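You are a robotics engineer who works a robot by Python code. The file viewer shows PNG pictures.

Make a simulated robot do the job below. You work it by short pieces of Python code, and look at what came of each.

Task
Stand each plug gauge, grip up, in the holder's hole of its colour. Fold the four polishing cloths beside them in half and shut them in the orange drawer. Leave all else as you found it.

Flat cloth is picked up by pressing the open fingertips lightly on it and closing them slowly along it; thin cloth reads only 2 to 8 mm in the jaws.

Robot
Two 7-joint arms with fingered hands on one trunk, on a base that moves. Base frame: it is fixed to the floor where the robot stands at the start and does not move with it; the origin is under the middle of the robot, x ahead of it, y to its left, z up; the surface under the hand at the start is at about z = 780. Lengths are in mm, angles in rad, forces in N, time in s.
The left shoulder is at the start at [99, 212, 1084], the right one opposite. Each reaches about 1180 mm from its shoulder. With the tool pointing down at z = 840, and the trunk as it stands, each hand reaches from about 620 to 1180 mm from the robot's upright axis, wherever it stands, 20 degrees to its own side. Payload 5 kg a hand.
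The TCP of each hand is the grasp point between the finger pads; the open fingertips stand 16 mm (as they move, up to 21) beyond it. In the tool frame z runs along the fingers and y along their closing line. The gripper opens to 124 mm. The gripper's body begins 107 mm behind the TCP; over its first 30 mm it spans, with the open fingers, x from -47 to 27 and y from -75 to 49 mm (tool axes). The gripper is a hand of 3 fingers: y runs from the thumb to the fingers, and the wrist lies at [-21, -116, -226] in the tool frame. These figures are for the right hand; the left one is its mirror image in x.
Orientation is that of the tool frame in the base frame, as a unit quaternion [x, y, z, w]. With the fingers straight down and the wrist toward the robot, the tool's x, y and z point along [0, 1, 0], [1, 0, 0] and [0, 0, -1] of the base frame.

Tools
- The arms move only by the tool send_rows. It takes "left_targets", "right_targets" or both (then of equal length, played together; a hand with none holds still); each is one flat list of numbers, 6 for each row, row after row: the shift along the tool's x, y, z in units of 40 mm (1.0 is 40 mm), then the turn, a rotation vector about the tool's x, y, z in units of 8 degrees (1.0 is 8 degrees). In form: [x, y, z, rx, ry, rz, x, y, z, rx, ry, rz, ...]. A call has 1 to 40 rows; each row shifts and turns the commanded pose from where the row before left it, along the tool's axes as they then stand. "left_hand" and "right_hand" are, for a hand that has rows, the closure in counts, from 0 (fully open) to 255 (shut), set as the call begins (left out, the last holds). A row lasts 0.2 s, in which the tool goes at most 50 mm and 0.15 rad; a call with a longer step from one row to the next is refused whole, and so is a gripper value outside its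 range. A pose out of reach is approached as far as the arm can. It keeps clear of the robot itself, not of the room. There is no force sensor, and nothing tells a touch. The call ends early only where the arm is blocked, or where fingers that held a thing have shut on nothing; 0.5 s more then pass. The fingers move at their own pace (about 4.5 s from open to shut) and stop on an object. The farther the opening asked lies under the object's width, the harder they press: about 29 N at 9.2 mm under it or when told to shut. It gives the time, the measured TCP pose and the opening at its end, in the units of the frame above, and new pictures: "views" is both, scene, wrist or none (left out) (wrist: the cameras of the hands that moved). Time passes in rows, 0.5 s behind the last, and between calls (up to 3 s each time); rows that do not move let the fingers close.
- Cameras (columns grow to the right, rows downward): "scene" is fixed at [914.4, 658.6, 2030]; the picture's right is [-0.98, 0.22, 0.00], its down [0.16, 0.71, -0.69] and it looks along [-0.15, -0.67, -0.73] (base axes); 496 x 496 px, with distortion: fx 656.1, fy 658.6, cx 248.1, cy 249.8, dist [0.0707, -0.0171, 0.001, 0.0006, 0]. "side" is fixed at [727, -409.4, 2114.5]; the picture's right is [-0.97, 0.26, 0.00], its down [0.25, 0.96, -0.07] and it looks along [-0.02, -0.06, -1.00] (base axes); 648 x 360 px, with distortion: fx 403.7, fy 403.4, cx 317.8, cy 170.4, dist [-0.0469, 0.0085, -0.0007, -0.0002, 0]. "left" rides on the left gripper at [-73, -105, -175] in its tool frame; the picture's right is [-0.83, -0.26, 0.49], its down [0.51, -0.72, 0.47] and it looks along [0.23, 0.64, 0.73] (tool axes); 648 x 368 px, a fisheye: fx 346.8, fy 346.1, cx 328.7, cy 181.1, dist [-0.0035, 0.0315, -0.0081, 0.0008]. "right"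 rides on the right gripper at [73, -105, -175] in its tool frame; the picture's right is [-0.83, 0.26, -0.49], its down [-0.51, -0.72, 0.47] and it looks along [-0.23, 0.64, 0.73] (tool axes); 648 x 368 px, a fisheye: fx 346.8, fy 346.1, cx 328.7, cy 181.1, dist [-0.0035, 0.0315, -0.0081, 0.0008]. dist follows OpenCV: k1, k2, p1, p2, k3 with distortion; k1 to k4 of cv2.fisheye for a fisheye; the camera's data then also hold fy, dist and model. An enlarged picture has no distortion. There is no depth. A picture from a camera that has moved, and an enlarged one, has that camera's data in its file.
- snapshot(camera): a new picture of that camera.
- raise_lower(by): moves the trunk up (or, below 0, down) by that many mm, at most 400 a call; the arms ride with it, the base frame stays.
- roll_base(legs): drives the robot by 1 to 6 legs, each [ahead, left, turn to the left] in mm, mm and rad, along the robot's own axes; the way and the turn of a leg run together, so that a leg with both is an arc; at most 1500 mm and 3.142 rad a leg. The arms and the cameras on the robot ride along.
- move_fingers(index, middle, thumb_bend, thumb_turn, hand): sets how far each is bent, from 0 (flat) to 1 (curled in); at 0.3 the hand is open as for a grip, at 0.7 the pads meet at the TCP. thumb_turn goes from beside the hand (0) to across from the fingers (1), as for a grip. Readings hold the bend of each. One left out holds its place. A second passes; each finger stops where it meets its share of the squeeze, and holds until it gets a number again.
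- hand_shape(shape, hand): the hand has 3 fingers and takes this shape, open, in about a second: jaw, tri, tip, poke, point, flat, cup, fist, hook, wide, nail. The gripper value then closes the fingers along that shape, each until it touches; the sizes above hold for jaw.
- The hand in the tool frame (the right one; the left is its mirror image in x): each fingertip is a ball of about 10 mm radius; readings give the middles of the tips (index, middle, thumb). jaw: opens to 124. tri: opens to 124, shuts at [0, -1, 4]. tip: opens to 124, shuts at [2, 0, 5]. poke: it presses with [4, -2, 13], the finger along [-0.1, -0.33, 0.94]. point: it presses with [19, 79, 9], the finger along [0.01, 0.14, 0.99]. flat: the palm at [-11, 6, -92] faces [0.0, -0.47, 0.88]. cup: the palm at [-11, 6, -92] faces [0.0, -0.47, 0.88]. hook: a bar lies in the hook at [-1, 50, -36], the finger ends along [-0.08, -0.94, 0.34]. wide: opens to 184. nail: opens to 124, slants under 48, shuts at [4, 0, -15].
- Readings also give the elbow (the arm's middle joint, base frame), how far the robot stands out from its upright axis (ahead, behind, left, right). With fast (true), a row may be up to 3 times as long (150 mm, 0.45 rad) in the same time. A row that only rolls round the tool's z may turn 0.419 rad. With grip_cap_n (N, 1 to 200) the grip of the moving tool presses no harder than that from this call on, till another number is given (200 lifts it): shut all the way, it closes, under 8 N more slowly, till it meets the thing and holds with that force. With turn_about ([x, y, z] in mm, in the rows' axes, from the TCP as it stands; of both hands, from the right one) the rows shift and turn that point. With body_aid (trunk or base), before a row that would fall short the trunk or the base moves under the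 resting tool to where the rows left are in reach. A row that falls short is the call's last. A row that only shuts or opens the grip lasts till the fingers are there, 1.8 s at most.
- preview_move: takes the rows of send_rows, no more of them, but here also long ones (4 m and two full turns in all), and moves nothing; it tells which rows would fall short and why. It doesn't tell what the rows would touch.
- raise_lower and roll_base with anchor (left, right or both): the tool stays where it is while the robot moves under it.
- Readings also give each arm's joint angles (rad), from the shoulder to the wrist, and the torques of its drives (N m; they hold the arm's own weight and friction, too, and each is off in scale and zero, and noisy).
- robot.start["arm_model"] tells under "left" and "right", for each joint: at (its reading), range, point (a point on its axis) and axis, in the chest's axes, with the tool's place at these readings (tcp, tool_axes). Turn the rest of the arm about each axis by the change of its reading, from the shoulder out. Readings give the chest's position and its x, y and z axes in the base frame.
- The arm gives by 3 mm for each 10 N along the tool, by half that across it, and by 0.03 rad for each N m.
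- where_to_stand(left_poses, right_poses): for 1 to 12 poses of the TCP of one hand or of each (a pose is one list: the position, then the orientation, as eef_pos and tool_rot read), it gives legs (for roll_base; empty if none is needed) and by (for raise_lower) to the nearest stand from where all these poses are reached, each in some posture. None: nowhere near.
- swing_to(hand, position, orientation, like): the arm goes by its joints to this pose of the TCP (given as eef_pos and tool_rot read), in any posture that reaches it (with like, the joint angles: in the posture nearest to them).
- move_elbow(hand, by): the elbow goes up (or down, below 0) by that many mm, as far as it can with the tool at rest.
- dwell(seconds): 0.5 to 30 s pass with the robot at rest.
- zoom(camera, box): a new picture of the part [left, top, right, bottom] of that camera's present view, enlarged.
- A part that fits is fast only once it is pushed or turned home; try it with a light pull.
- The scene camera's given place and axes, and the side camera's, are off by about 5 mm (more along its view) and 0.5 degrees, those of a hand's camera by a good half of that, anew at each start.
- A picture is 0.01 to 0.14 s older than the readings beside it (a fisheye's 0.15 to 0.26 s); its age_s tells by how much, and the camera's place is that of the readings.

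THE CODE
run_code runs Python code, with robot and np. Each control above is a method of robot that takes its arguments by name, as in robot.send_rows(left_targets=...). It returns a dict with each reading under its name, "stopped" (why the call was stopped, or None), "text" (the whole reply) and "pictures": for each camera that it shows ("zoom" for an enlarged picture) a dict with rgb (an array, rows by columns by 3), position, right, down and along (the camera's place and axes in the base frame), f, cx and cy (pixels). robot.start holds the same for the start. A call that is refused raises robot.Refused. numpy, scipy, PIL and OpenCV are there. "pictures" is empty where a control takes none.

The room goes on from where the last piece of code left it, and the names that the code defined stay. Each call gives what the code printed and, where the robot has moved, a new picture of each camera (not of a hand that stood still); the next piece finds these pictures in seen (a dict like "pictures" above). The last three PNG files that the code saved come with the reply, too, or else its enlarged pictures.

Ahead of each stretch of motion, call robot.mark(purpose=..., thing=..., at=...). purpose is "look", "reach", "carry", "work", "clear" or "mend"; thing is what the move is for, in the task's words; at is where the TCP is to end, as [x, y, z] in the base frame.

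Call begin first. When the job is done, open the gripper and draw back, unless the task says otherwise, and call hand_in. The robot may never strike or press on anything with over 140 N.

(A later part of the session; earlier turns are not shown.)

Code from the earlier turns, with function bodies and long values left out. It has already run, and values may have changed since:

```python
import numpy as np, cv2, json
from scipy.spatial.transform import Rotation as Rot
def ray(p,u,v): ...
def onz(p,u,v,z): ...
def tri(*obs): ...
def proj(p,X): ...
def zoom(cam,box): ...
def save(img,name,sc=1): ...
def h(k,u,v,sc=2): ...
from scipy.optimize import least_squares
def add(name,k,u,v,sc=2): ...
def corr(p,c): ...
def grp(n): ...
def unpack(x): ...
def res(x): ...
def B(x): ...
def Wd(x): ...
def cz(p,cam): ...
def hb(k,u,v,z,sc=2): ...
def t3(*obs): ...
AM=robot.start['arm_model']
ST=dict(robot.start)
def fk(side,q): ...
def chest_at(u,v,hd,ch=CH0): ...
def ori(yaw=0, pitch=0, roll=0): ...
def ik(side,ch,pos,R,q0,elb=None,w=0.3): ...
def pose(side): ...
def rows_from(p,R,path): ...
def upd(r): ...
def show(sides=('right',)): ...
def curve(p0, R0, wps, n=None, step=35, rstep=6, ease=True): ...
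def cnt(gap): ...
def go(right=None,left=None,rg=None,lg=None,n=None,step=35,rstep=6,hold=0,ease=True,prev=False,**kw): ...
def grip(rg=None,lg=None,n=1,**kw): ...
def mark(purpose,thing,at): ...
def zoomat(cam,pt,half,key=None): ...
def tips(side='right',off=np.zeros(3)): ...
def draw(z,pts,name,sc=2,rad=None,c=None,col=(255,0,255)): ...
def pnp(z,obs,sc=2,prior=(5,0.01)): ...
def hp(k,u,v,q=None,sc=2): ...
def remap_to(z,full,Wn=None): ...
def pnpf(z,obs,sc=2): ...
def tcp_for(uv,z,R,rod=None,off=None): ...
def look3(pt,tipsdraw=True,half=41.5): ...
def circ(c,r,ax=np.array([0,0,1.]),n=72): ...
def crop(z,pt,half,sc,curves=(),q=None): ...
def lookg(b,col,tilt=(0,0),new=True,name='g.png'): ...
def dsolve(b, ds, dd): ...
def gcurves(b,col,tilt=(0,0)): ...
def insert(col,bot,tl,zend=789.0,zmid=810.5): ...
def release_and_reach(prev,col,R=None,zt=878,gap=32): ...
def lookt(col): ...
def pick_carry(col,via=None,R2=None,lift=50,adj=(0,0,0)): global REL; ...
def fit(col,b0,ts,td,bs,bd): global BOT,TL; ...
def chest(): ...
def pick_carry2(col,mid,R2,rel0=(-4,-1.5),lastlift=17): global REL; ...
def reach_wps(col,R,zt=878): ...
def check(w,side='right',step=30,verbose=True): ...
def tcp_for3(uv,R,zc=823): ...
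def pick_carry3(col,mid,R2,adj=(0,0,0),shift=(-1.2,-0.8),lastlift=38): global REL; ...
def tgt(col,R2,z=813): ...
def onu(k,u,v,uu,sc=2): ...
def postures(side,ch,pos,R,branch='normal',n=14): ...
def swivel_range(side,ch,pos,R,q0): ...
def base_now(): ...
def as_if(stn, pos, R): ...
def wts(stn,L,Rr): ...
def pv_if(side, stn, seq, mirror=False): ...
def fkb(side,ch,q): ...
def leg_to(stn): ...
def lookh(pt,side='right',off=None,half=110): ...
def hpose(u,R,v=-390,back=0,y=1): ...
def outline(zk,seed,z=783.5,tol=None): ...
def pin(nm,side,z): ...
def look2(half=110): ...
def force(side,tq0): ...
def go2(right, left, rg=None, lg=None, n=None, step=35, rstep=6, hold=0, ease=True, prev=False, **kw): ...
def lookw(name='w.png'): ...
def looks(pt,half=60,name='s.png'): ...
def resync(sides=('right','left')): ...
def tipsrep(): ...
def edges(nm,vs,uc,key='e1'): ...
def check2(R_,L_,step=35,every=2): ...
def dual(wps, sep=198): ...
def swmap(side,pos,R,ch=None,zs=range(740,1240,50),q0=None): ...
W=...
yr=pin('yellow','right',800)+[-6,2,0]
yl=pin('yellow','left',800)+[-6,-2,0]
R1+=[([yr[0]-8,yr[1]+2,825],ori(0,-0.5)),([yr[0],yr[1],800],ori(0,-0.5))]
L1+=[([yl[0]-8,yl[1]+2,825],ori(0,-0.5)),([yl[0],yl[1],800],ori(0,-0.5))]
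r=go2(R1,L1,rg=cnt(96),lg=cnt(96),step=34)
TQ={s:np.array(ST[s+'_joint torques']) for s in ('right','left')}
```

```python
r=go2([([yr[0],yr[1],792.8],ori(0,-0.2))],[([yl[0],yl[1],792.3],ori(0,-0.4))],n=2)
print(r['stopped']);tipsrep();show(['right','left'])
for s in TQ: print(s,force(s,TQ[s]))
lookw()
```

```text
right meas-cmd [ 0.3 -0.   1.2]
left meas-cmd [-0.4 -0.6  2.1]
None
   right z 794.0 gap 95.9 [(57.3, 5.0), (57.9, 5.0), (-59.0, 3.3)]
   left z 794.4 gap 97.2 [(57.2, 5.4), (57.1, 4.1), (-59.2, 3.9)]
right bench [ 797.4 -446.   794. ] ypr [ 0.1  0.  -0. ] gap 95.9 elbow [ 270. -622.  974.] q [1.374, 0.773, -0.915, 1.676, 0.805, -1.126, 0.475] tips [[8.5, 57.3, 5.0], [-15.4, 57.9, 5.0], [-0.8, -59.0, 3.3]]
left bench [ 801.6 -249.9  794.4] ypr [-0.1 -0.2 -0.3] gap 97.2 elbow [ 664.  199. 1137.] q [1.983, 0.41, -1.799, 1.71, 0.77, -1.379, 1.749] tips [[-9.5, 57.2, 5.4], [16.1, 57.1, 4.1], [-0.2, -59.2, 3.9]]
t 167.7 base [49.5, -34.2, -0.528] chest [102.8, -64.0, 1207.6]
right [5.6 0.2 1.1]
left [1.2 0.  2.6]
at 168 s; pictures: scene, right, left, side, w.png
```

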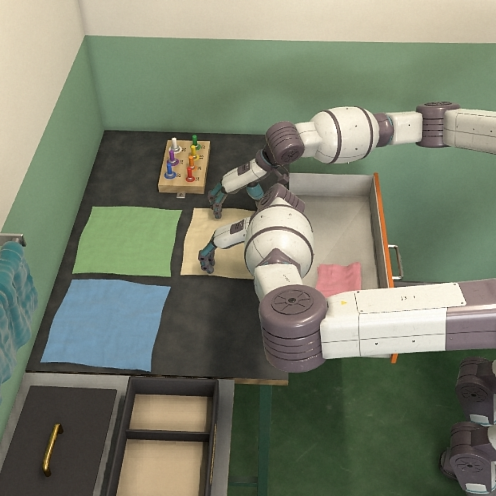

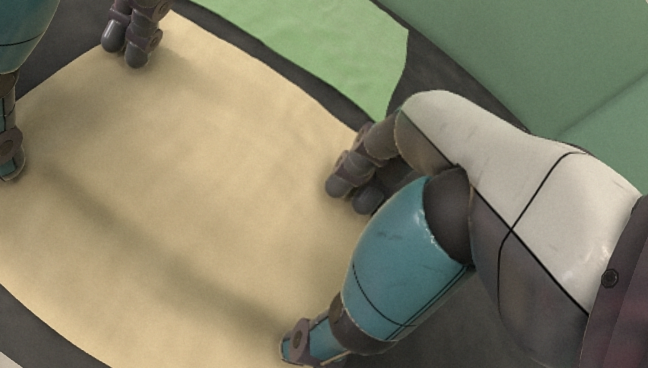

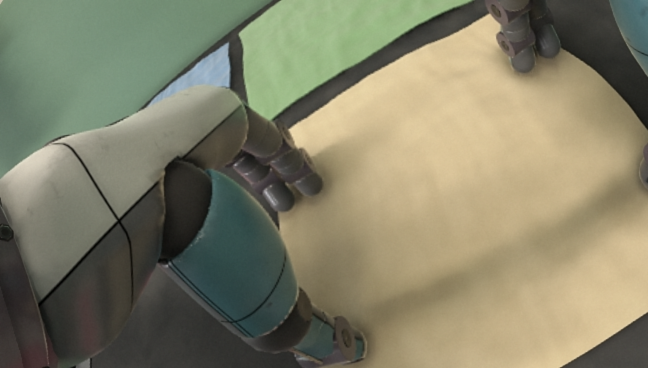

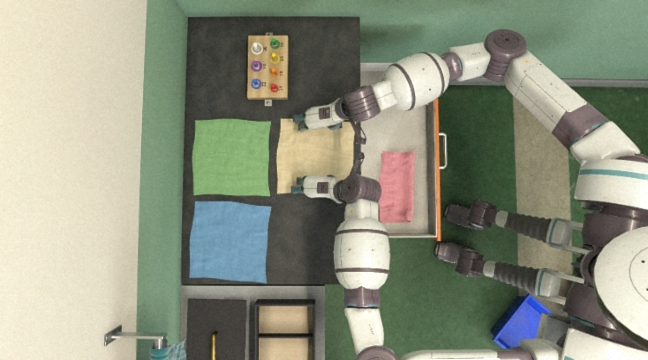

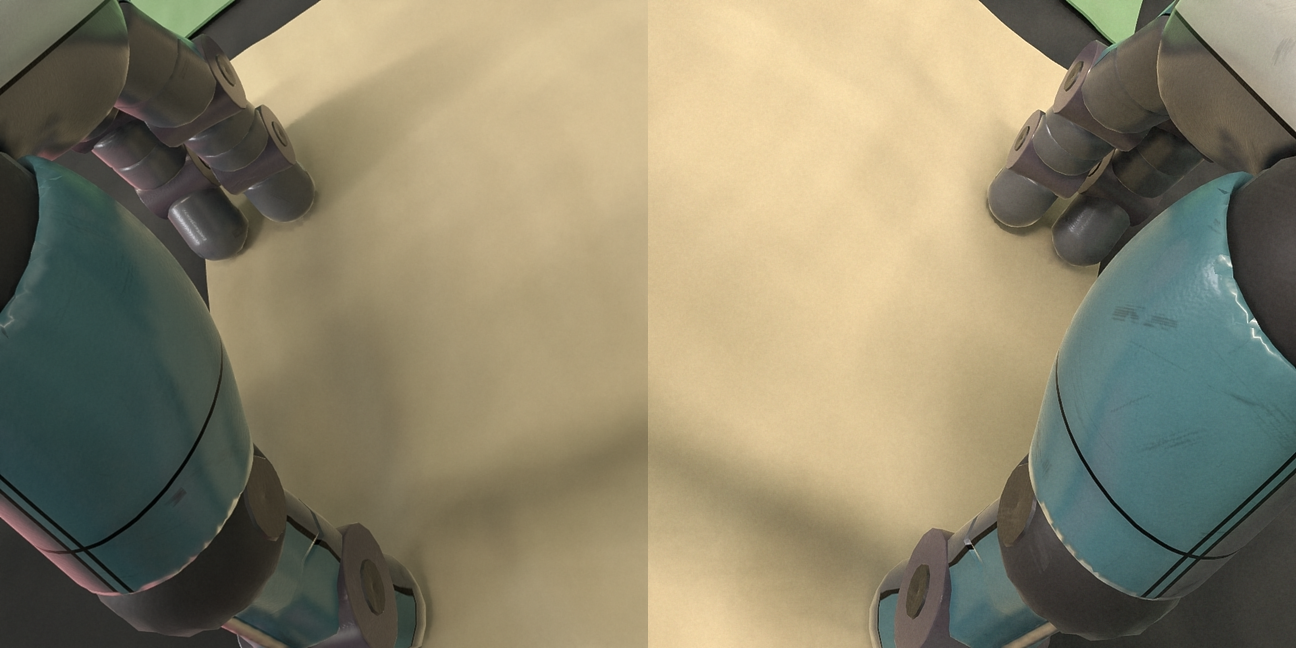

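```python
r=go2([([yr[0],yr[1],792.2],ori(0,-0.6))],[([yl[0],yl[1],792.0],ori(0,-0.6))],rg=255,lg=255,n=1,hold=17)
print(r['stopped']);tipsrep();show(['right','left'])
lookw(); e=edges('yellow',[-465,-440,-410,-380,-350,-320,-290,-260,-230],803); looks([800,-345,790],75)
```

```text
right meas-cmd [ 0.2 -0.3 -0.1]
left meas-cmd [ 0.2 -0.4  2.1]
None
   right z 792.1 gap 25.2 [(12.9, 2.8), (26.9, 2.0), (-6.5, -1.1)]
   left z 794.1 gap 57.2 [(30.8, 4.7), (56.9, 3.8), (-29.4, 2.8)]
right bench [ 797.3 -446.3  792.1] ypr [ 0.  -0.1 -0.6] gap 25.2 elbow [ 271. -622.  974.] q [1.377, 0.771, -0.918, 1.67, 0.81, -1.134, 0.469] tips [[7.4, 12.9, 2.8], [-16.1, 26.9, 2.0], [2.2, -6.5, -1.1]]
left bench [ 802.2 -249.7  794.1] ypr [ 0.  -0.3 -0.2] gap 57.2 elbow [ 664.  199. 1137.] q [1.981, 0.41, -1.799, 1.71, 0.768, -1.381, 1.749] tips [[-8.3, 30.8, 4.7], [15.1, 56.9, 3.8], [-0.4, -29.4, 2.8]]
t 171.8 base [49.5, -34.2, -0.528] chest [103.3, -64.1, 1207.5]
v, near, far, mid
[[-465.   715.   904.5  809.8]
 [-440.   714.5  907.   810.8]
 [-410.   713.   913.5  813.2]
 [-380.   708.5  921.5  815. ]
 [-350.   703.   927.   815. ]
 [-320.   700.   928.   814. ]
 [-290.   698.5  928.5  813.5]
 [-260.   868.5  930.5  899.5]
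 [-230.   890.   932.   911. ]]
at 172 s; pictures: scene, right, left, side, w.png, e.png, s.png
```

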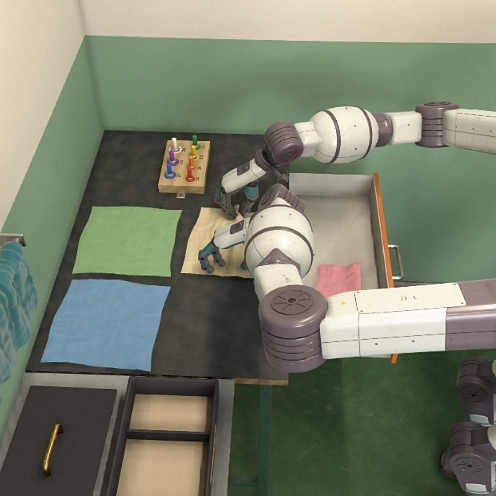

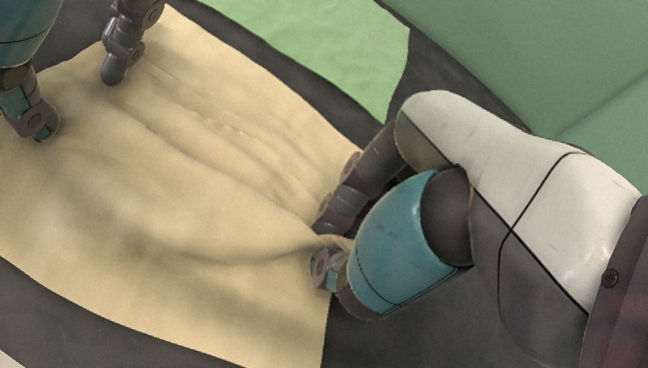

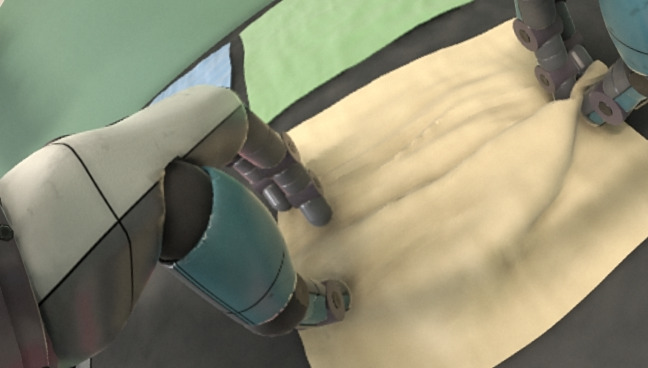

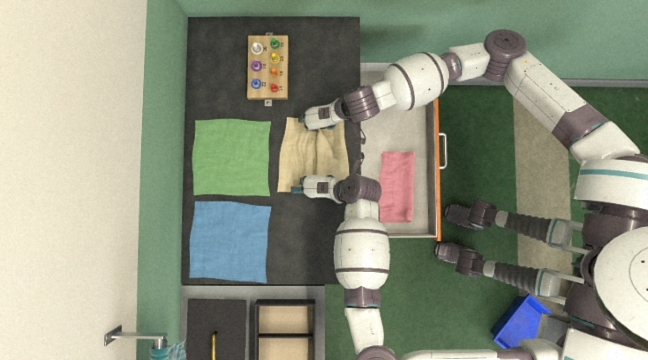

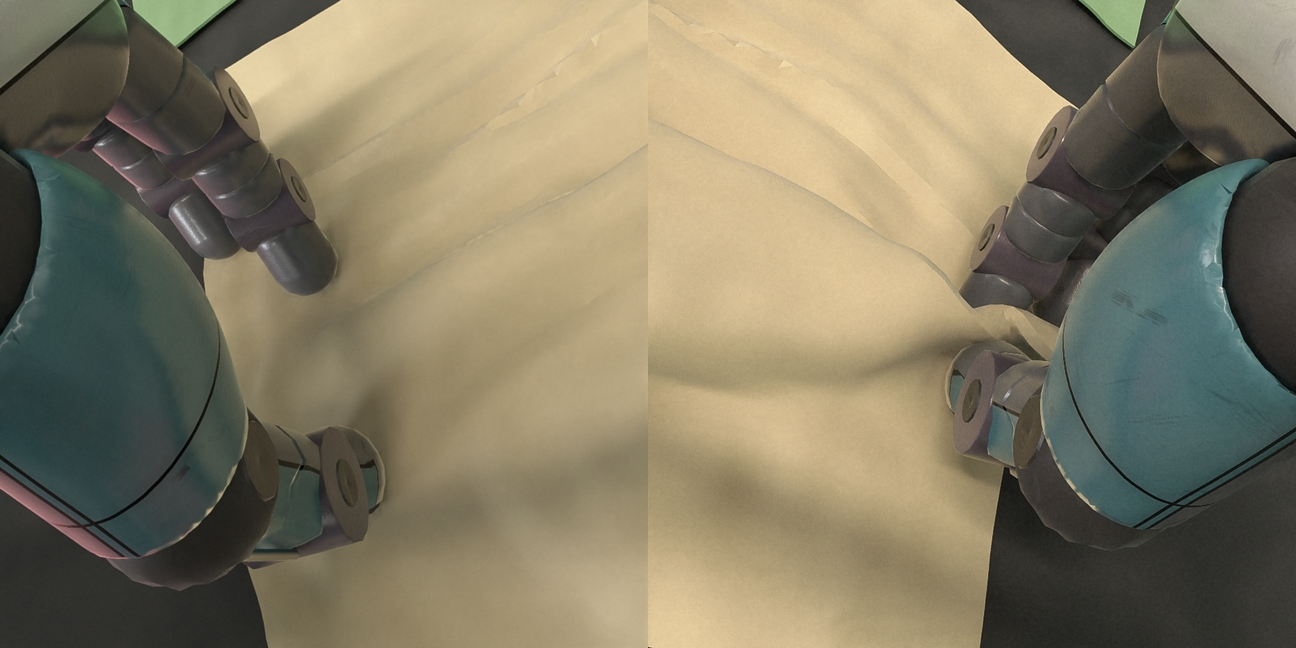

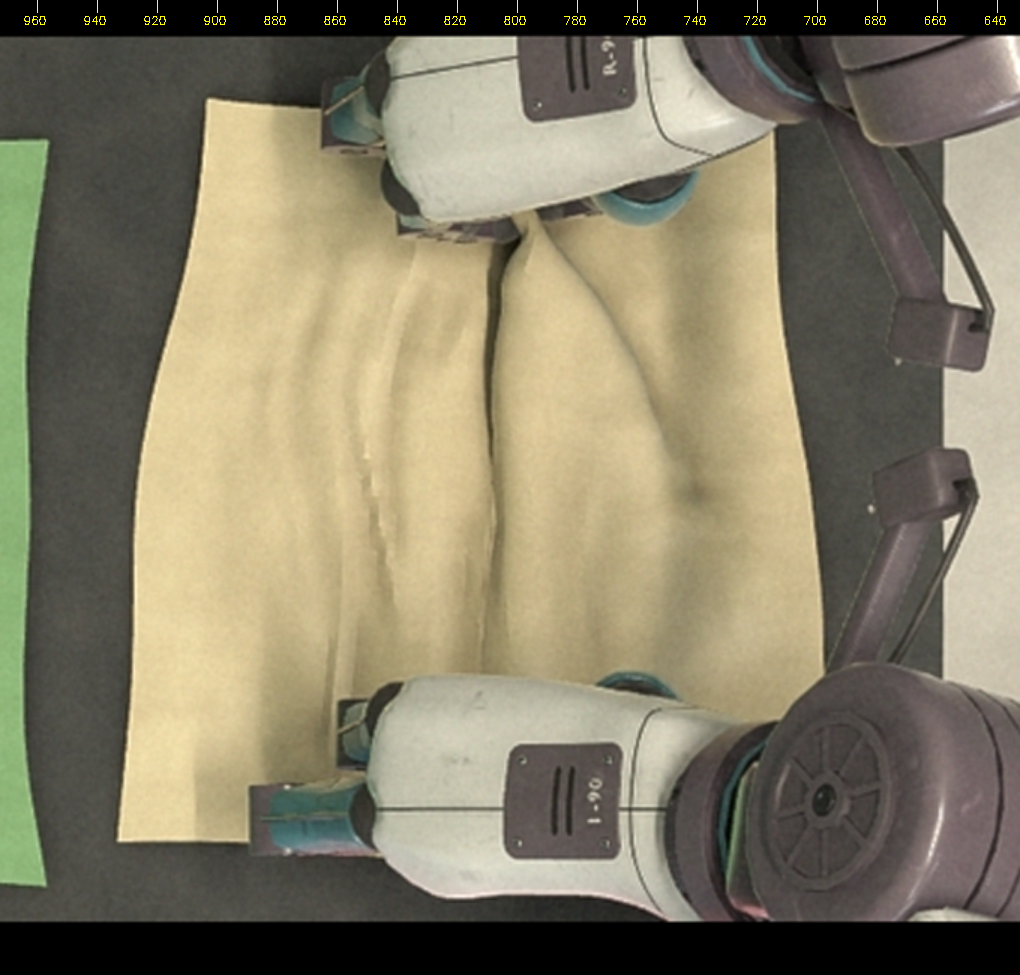

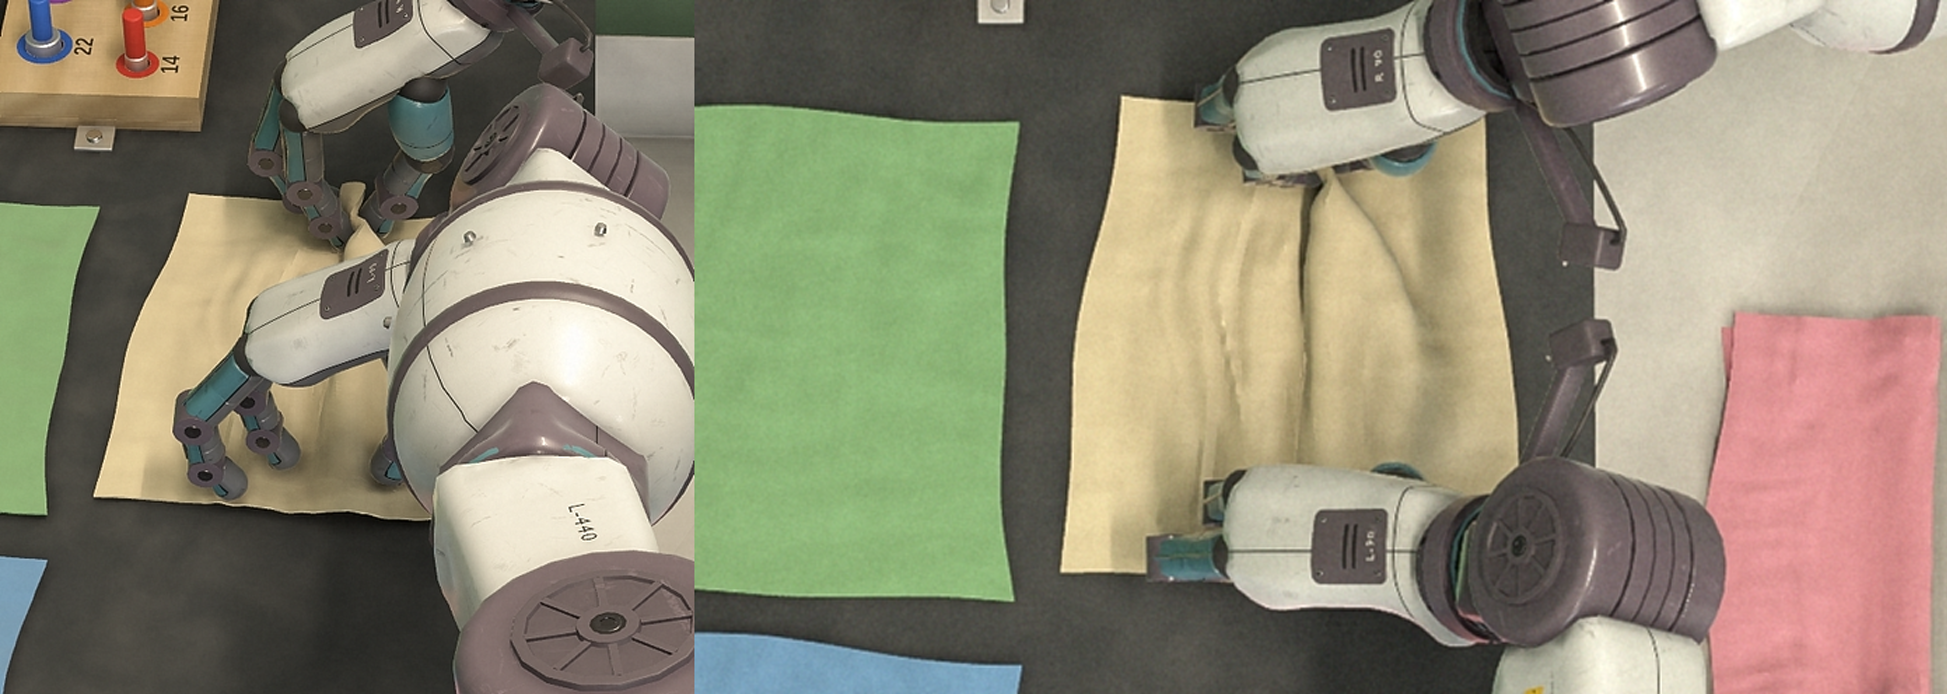

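```python
r=go2([([yr[0],yr[1],793.0],ori(0,-0.6))],[([yl[0],yl[1],793.2],ori(0,-0.6,1.5))],n=1,hold=5)
print(r['stopped']);tipsrep();show(['right','left'])
lookw(); e=edges('yellow',[-465,-440,-410,-380,-350,-320,-290,-260,-230],803)
```

```text
right meas-cmd [1.5 0.5 0.8]
left meas-cmd [-0.1 -1.2  1.3]
None
   right z 793.8 gap 4.4 [(4.2, 3.9), (21.3, 3.4), (2.6, -1.7)]
   left z 794.5 gap 50.1 [(29.2, 5.2), (56.6, 4.4), (-21.9, 2.9)]
right bench [ 798.6 -445.5  793.8] ypr [ 0.   0.  -0.6] gap 4.4 elbow [ 272. -622.  975.] q [1.379, 0.77, -0.916, 1.67, 0.812, -1.136, 0.471] tips [[9.6, 4.2, 3.9], [-16.2, 21.3, 3.4], [-9.3, 2.6, -1.7]]
left bench [ 801.9 -250.5  794.5] ypr [ 0.   1.3 -0.4] gap 50.1 elbow [ 665.  193. 1139.] q [1.986, 0.398, -1.803, 1.7, 0.78, -1.4, 1.735] tips [[-7.7, 29.2, 5.2], [16.8, 56.6, 4.4], [-0.9, -21.9, 2.9]]
t 174.2 base [49.5, -34.3, -0.526] chest [103.4, -64.3, 1207.6]
v, near, far, mid
[[-465.   866.   902.5  884.2]
 [-440.   723.   902.5  812.8]
 [-410.   719.5  904.   811.8]
 [-380.   714.5  909.5  812. ]
 [-350.   713.   914.5  813.8]
 [-320.   713.   915.5  814.2]
 [-290.   713.5  915.   814.2]
 [-260.   870.5  916.   893.2]
 [-230.   882.5  917.5  900. ]]
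at 175 s; pictures: scene, right, left, side, w.png, e.png
```

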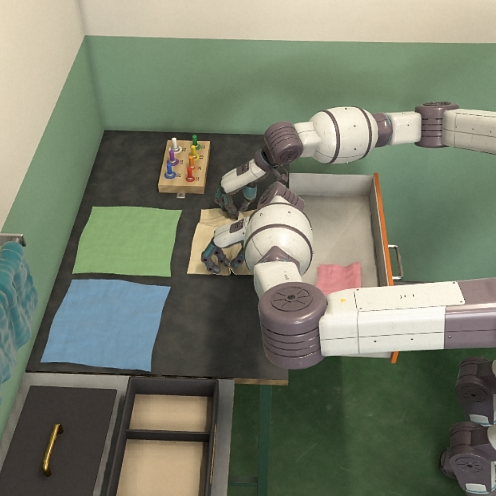

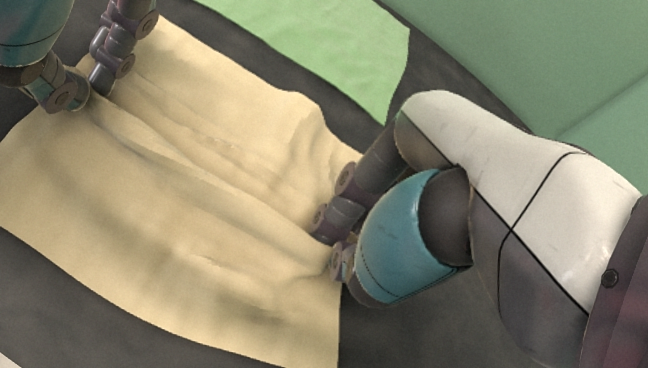

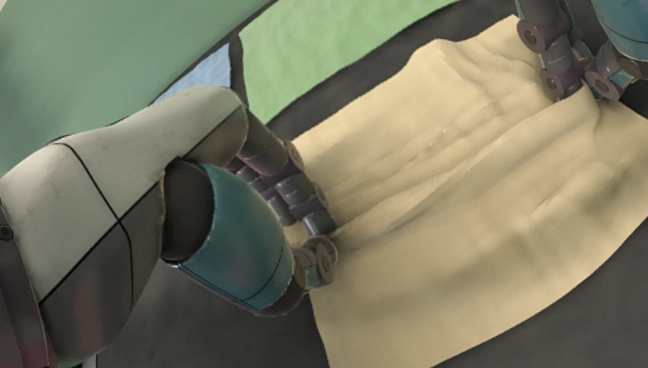

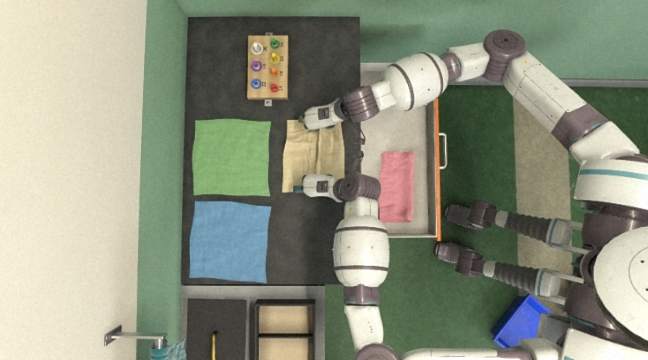

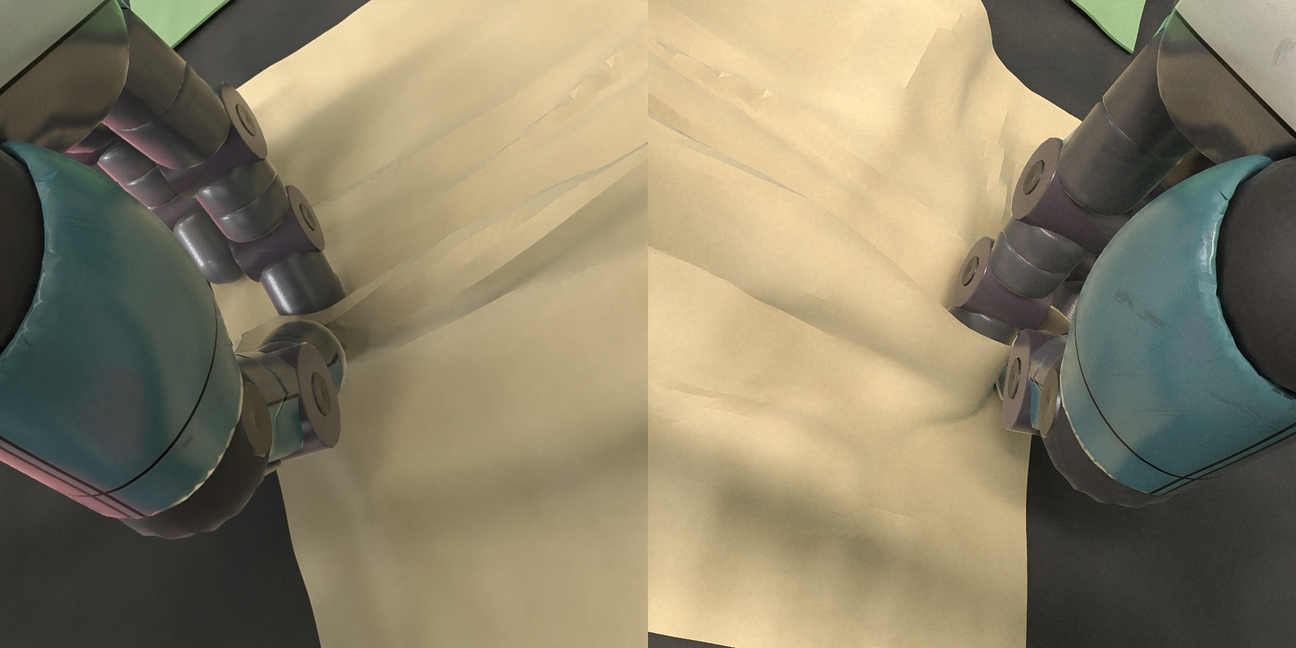

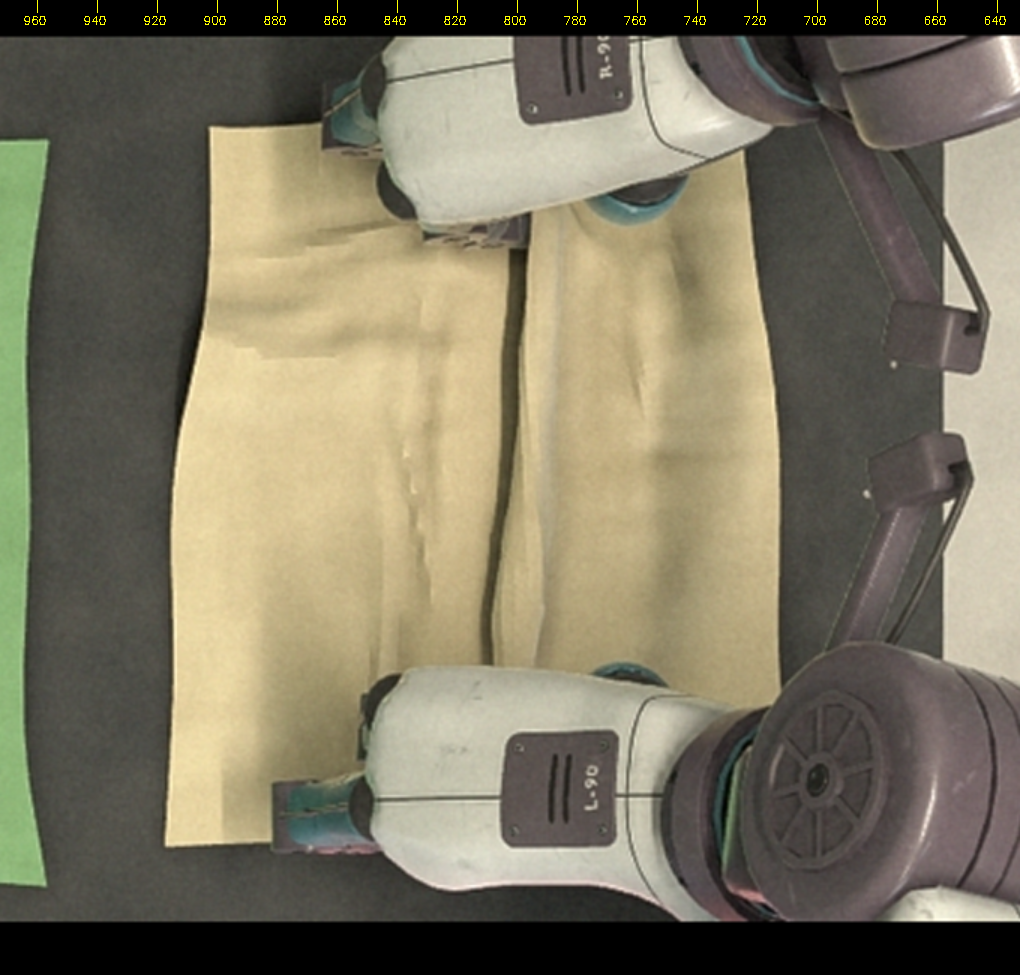

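```python
r=robot.snapshot(camera='left');print(r['text'][:900])
lookw(); looks([800,-345,790],60)
```

```text
taken
at 175 s; pictures: w.png, s.png
```

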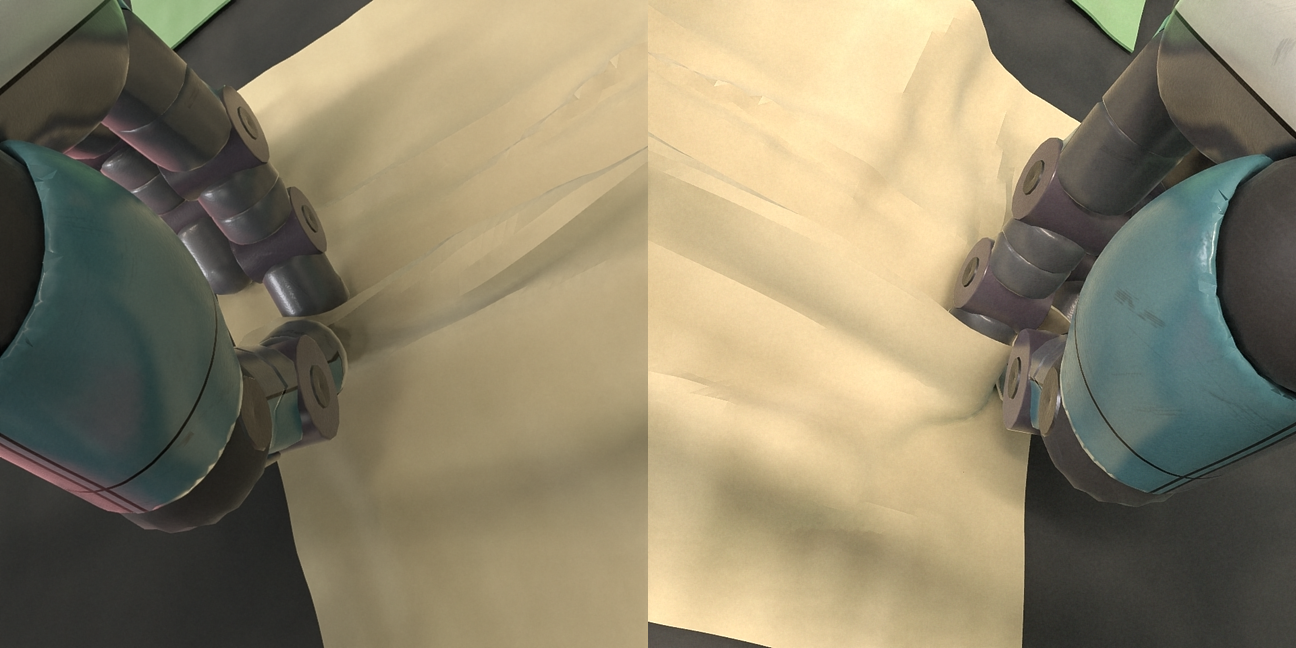

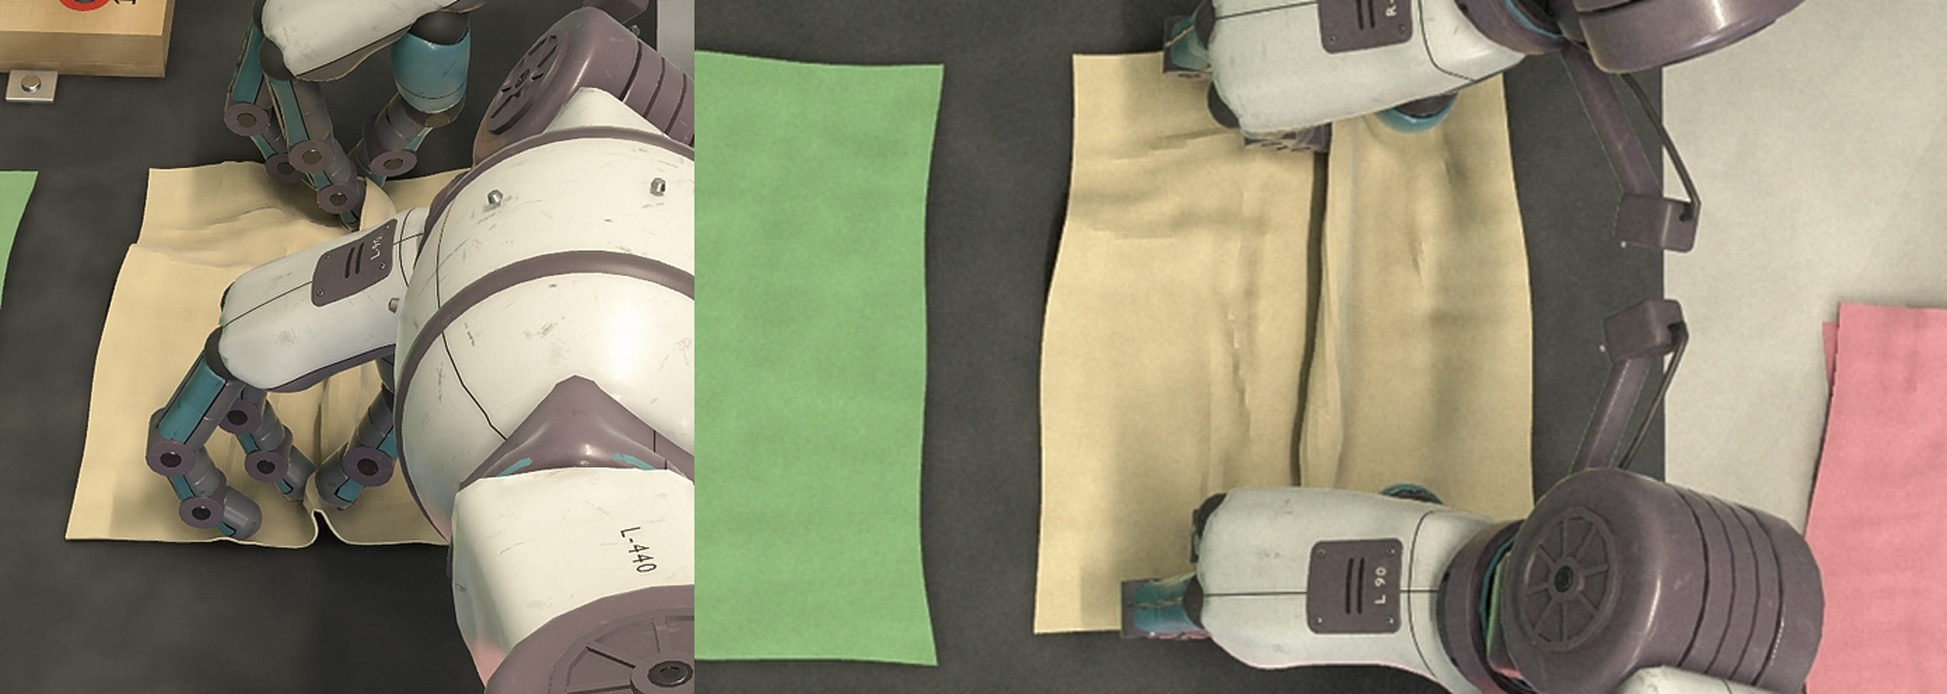

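```python
r=go2([([yr[0],yr[1],795.5],ori(0,-0.6))],[([yl[0],yl[1],795.5],ori(0,-0.6,1.5))],n=1,hold=7)
print(r['stopped']);tipsrep();show(['right','left'])
lookw(); e=edges('yellow',[-465,-440,-410,-380,-350,-320,-290,-260,-230],803);looks([800,-345,790],60)
```

```text
right meas-cmd [ 0.7  0.1 -0.7]
left meas-cmd [-0.6 -0.9  0.3]
None
   right z 794.8 gap 4.4 [(2.5, 3.9), (21.3, 3.4), (2.6, -1.7)]
   left z 795.8 gap 12.0 [(15.5, 5.2), (27.8, 1.9), (4.2, -0.6)]
right bench [ 797.8 -445.9  794.8] ypr [ 0.  -0.1 -0.6] gap 4.4 elbow [ 272. -622.  975.] q [1.381, 0.771, -0.916, 1.672, 0.812, -1.14, 0.471] tips [[8.6, 2.5, 3.9], [-16.2, 21.3, 3.4], [-9.3, 2.6, -1.7]]
left bench [ 801.4 -250.2  795.8] ypr [ 0.   1.2 -0.8] gap 12.0 elbow [ 664.  194. 1139.] q [1.986, 0.4, -1.798, 1.7, 0.789, -1.4, 1.73] tips [[-12.0, 15.5, 5.2], [15.8, 27.8, 1.9], [-0.8, 4.2, -0.6]]
t 177.0 base [49.5, -34.2, -0.528] chest [103.4, -64.5, 1207.6]
v, near, far, mid
[[-465.   865.5  900.5  883. ]
 [-440.   722.5  900.   811.2]
 [-410.   719.5  901.   810.2]
 [-380.   715.   907.   811. ]
 [-350.   714.   913.   813.5]
 [-320.   715.   914.   814.5]
 [-290.   715.5  914.   814.8]
 [-260.   861.   915.   888. ]]
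at 177 s; pictures: scene, left, side, w.png, e.png, s.png
```

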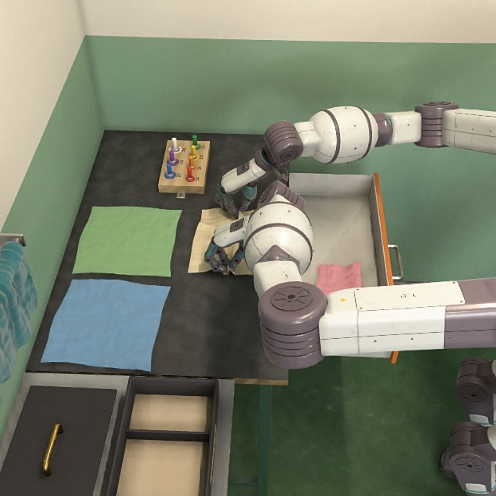

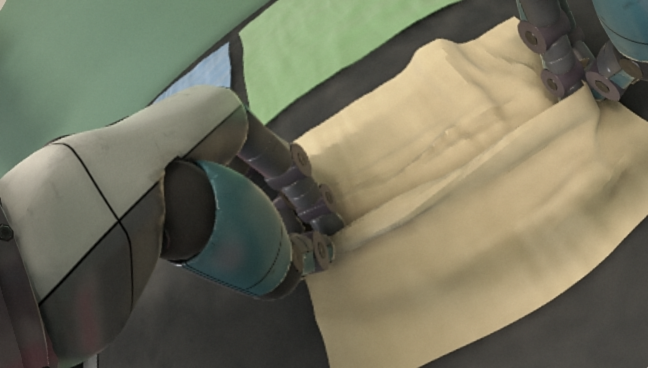

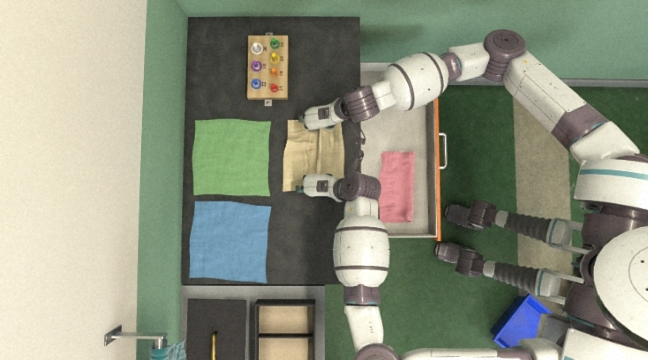

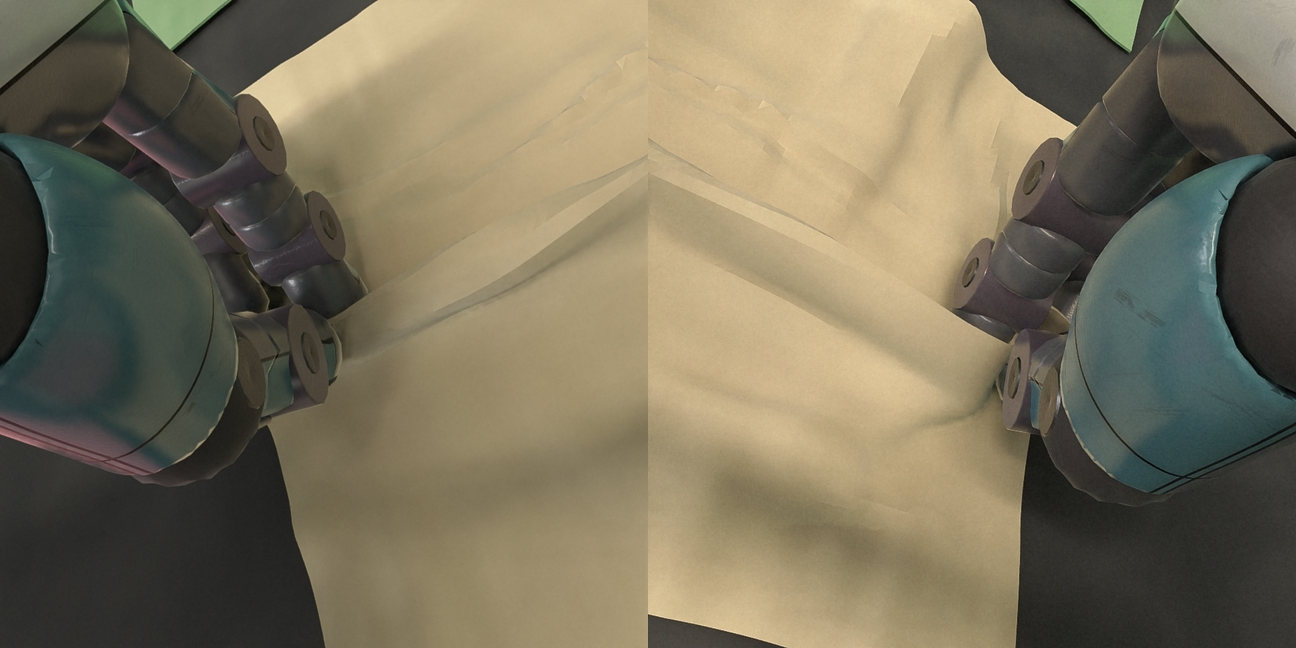

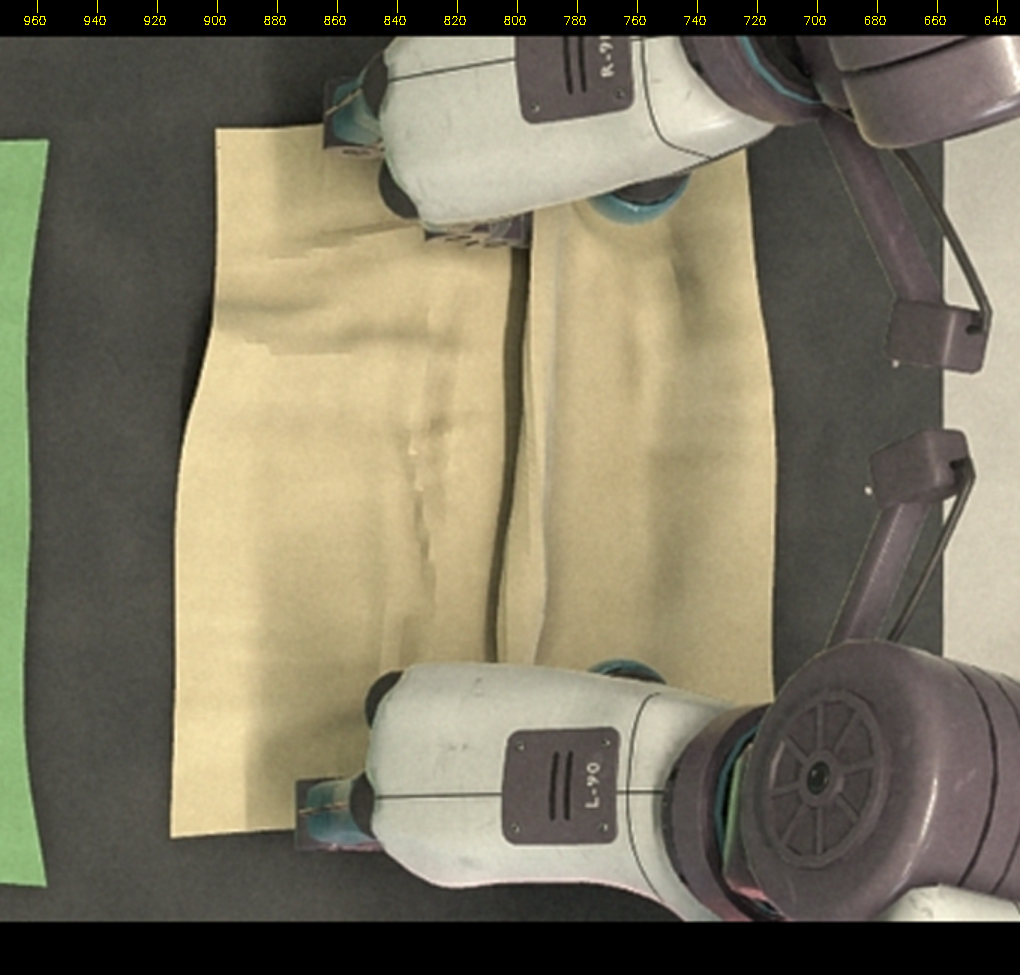

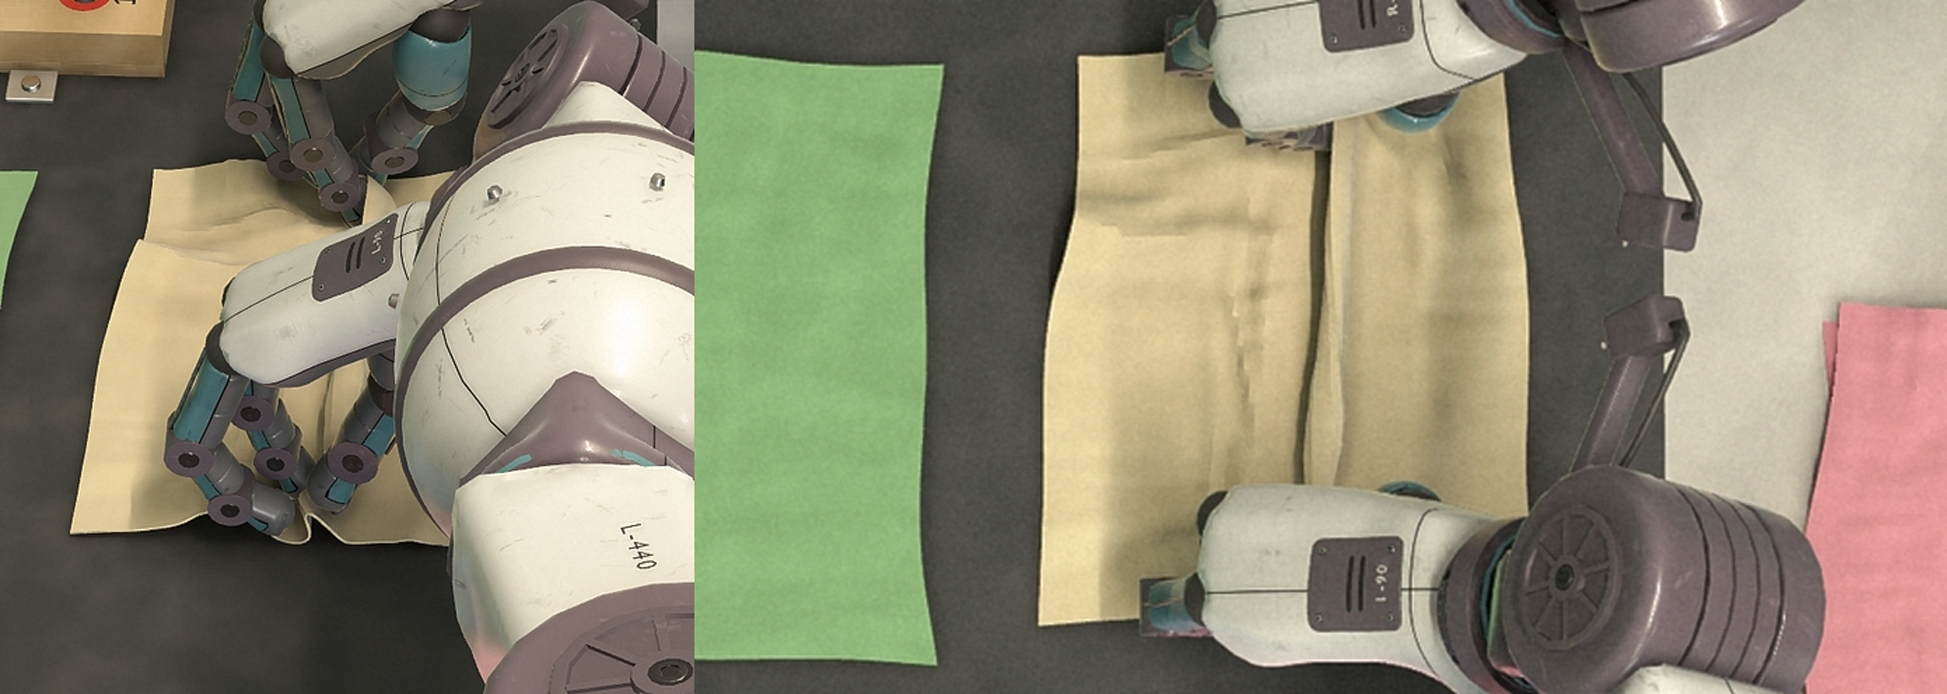

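```python
mark('carry','yellow polishing cloth',[550,-619,693])
r=go2([([yr[0],yr[1],820],ori(0,-0.3))],[([yl[0],yl[1],820],ori(0,-0.3,1))],n=4)
print(r['stopped']);tipsrep();show(['right','left'])
lookw(); looks([800,-345,790],60)
```

```text
right meas-cmd [ 0.7  1.7 -1.3]
left meas-cmd [-0.7 -1.8  0. ]
None
   right z 818.7 gap 4.4 [(2.5, 3.9), (21.3, 3.4), (2.6, -1.7)]
   left z 820.0 gap 5.9 [(16.7, 7.4), (26.0, 1.8), (3.2, -0.1)]
right bench [ 797.8 -444.3  818.7] ypr [ 0.  -0.  -0.7] gap 4.4 elbow [ 276. -626.  986.] q [1.408, 0.777, -0.916, 1.689, 0.834, -1.171, 0.478] tips [[8.6, 2.5, 3.9], [-16.2, 21.3, 3.4], [-9.3, 2.6, -1.7]]
left bench [ 801.3 -251.1  820. ] ypr [-0.3  0.9 -0.5] gap 5.9 elbow [ 666.  196. 1154.] q [2.016, 0.407, -1.792, 1.723, 0.81, -1.41, 1.726] tips [[-4.1, 16.7, 7.4], [14.5, 26.0, 1.8], [4.9, 3.2, -0.1]]
t 178.4 base [49.5, -34.2, -0.528] chest [103.2, -64.3, 1208.5]
at 178 s; pictures: scene, right, left, side, w.png, s.png
```

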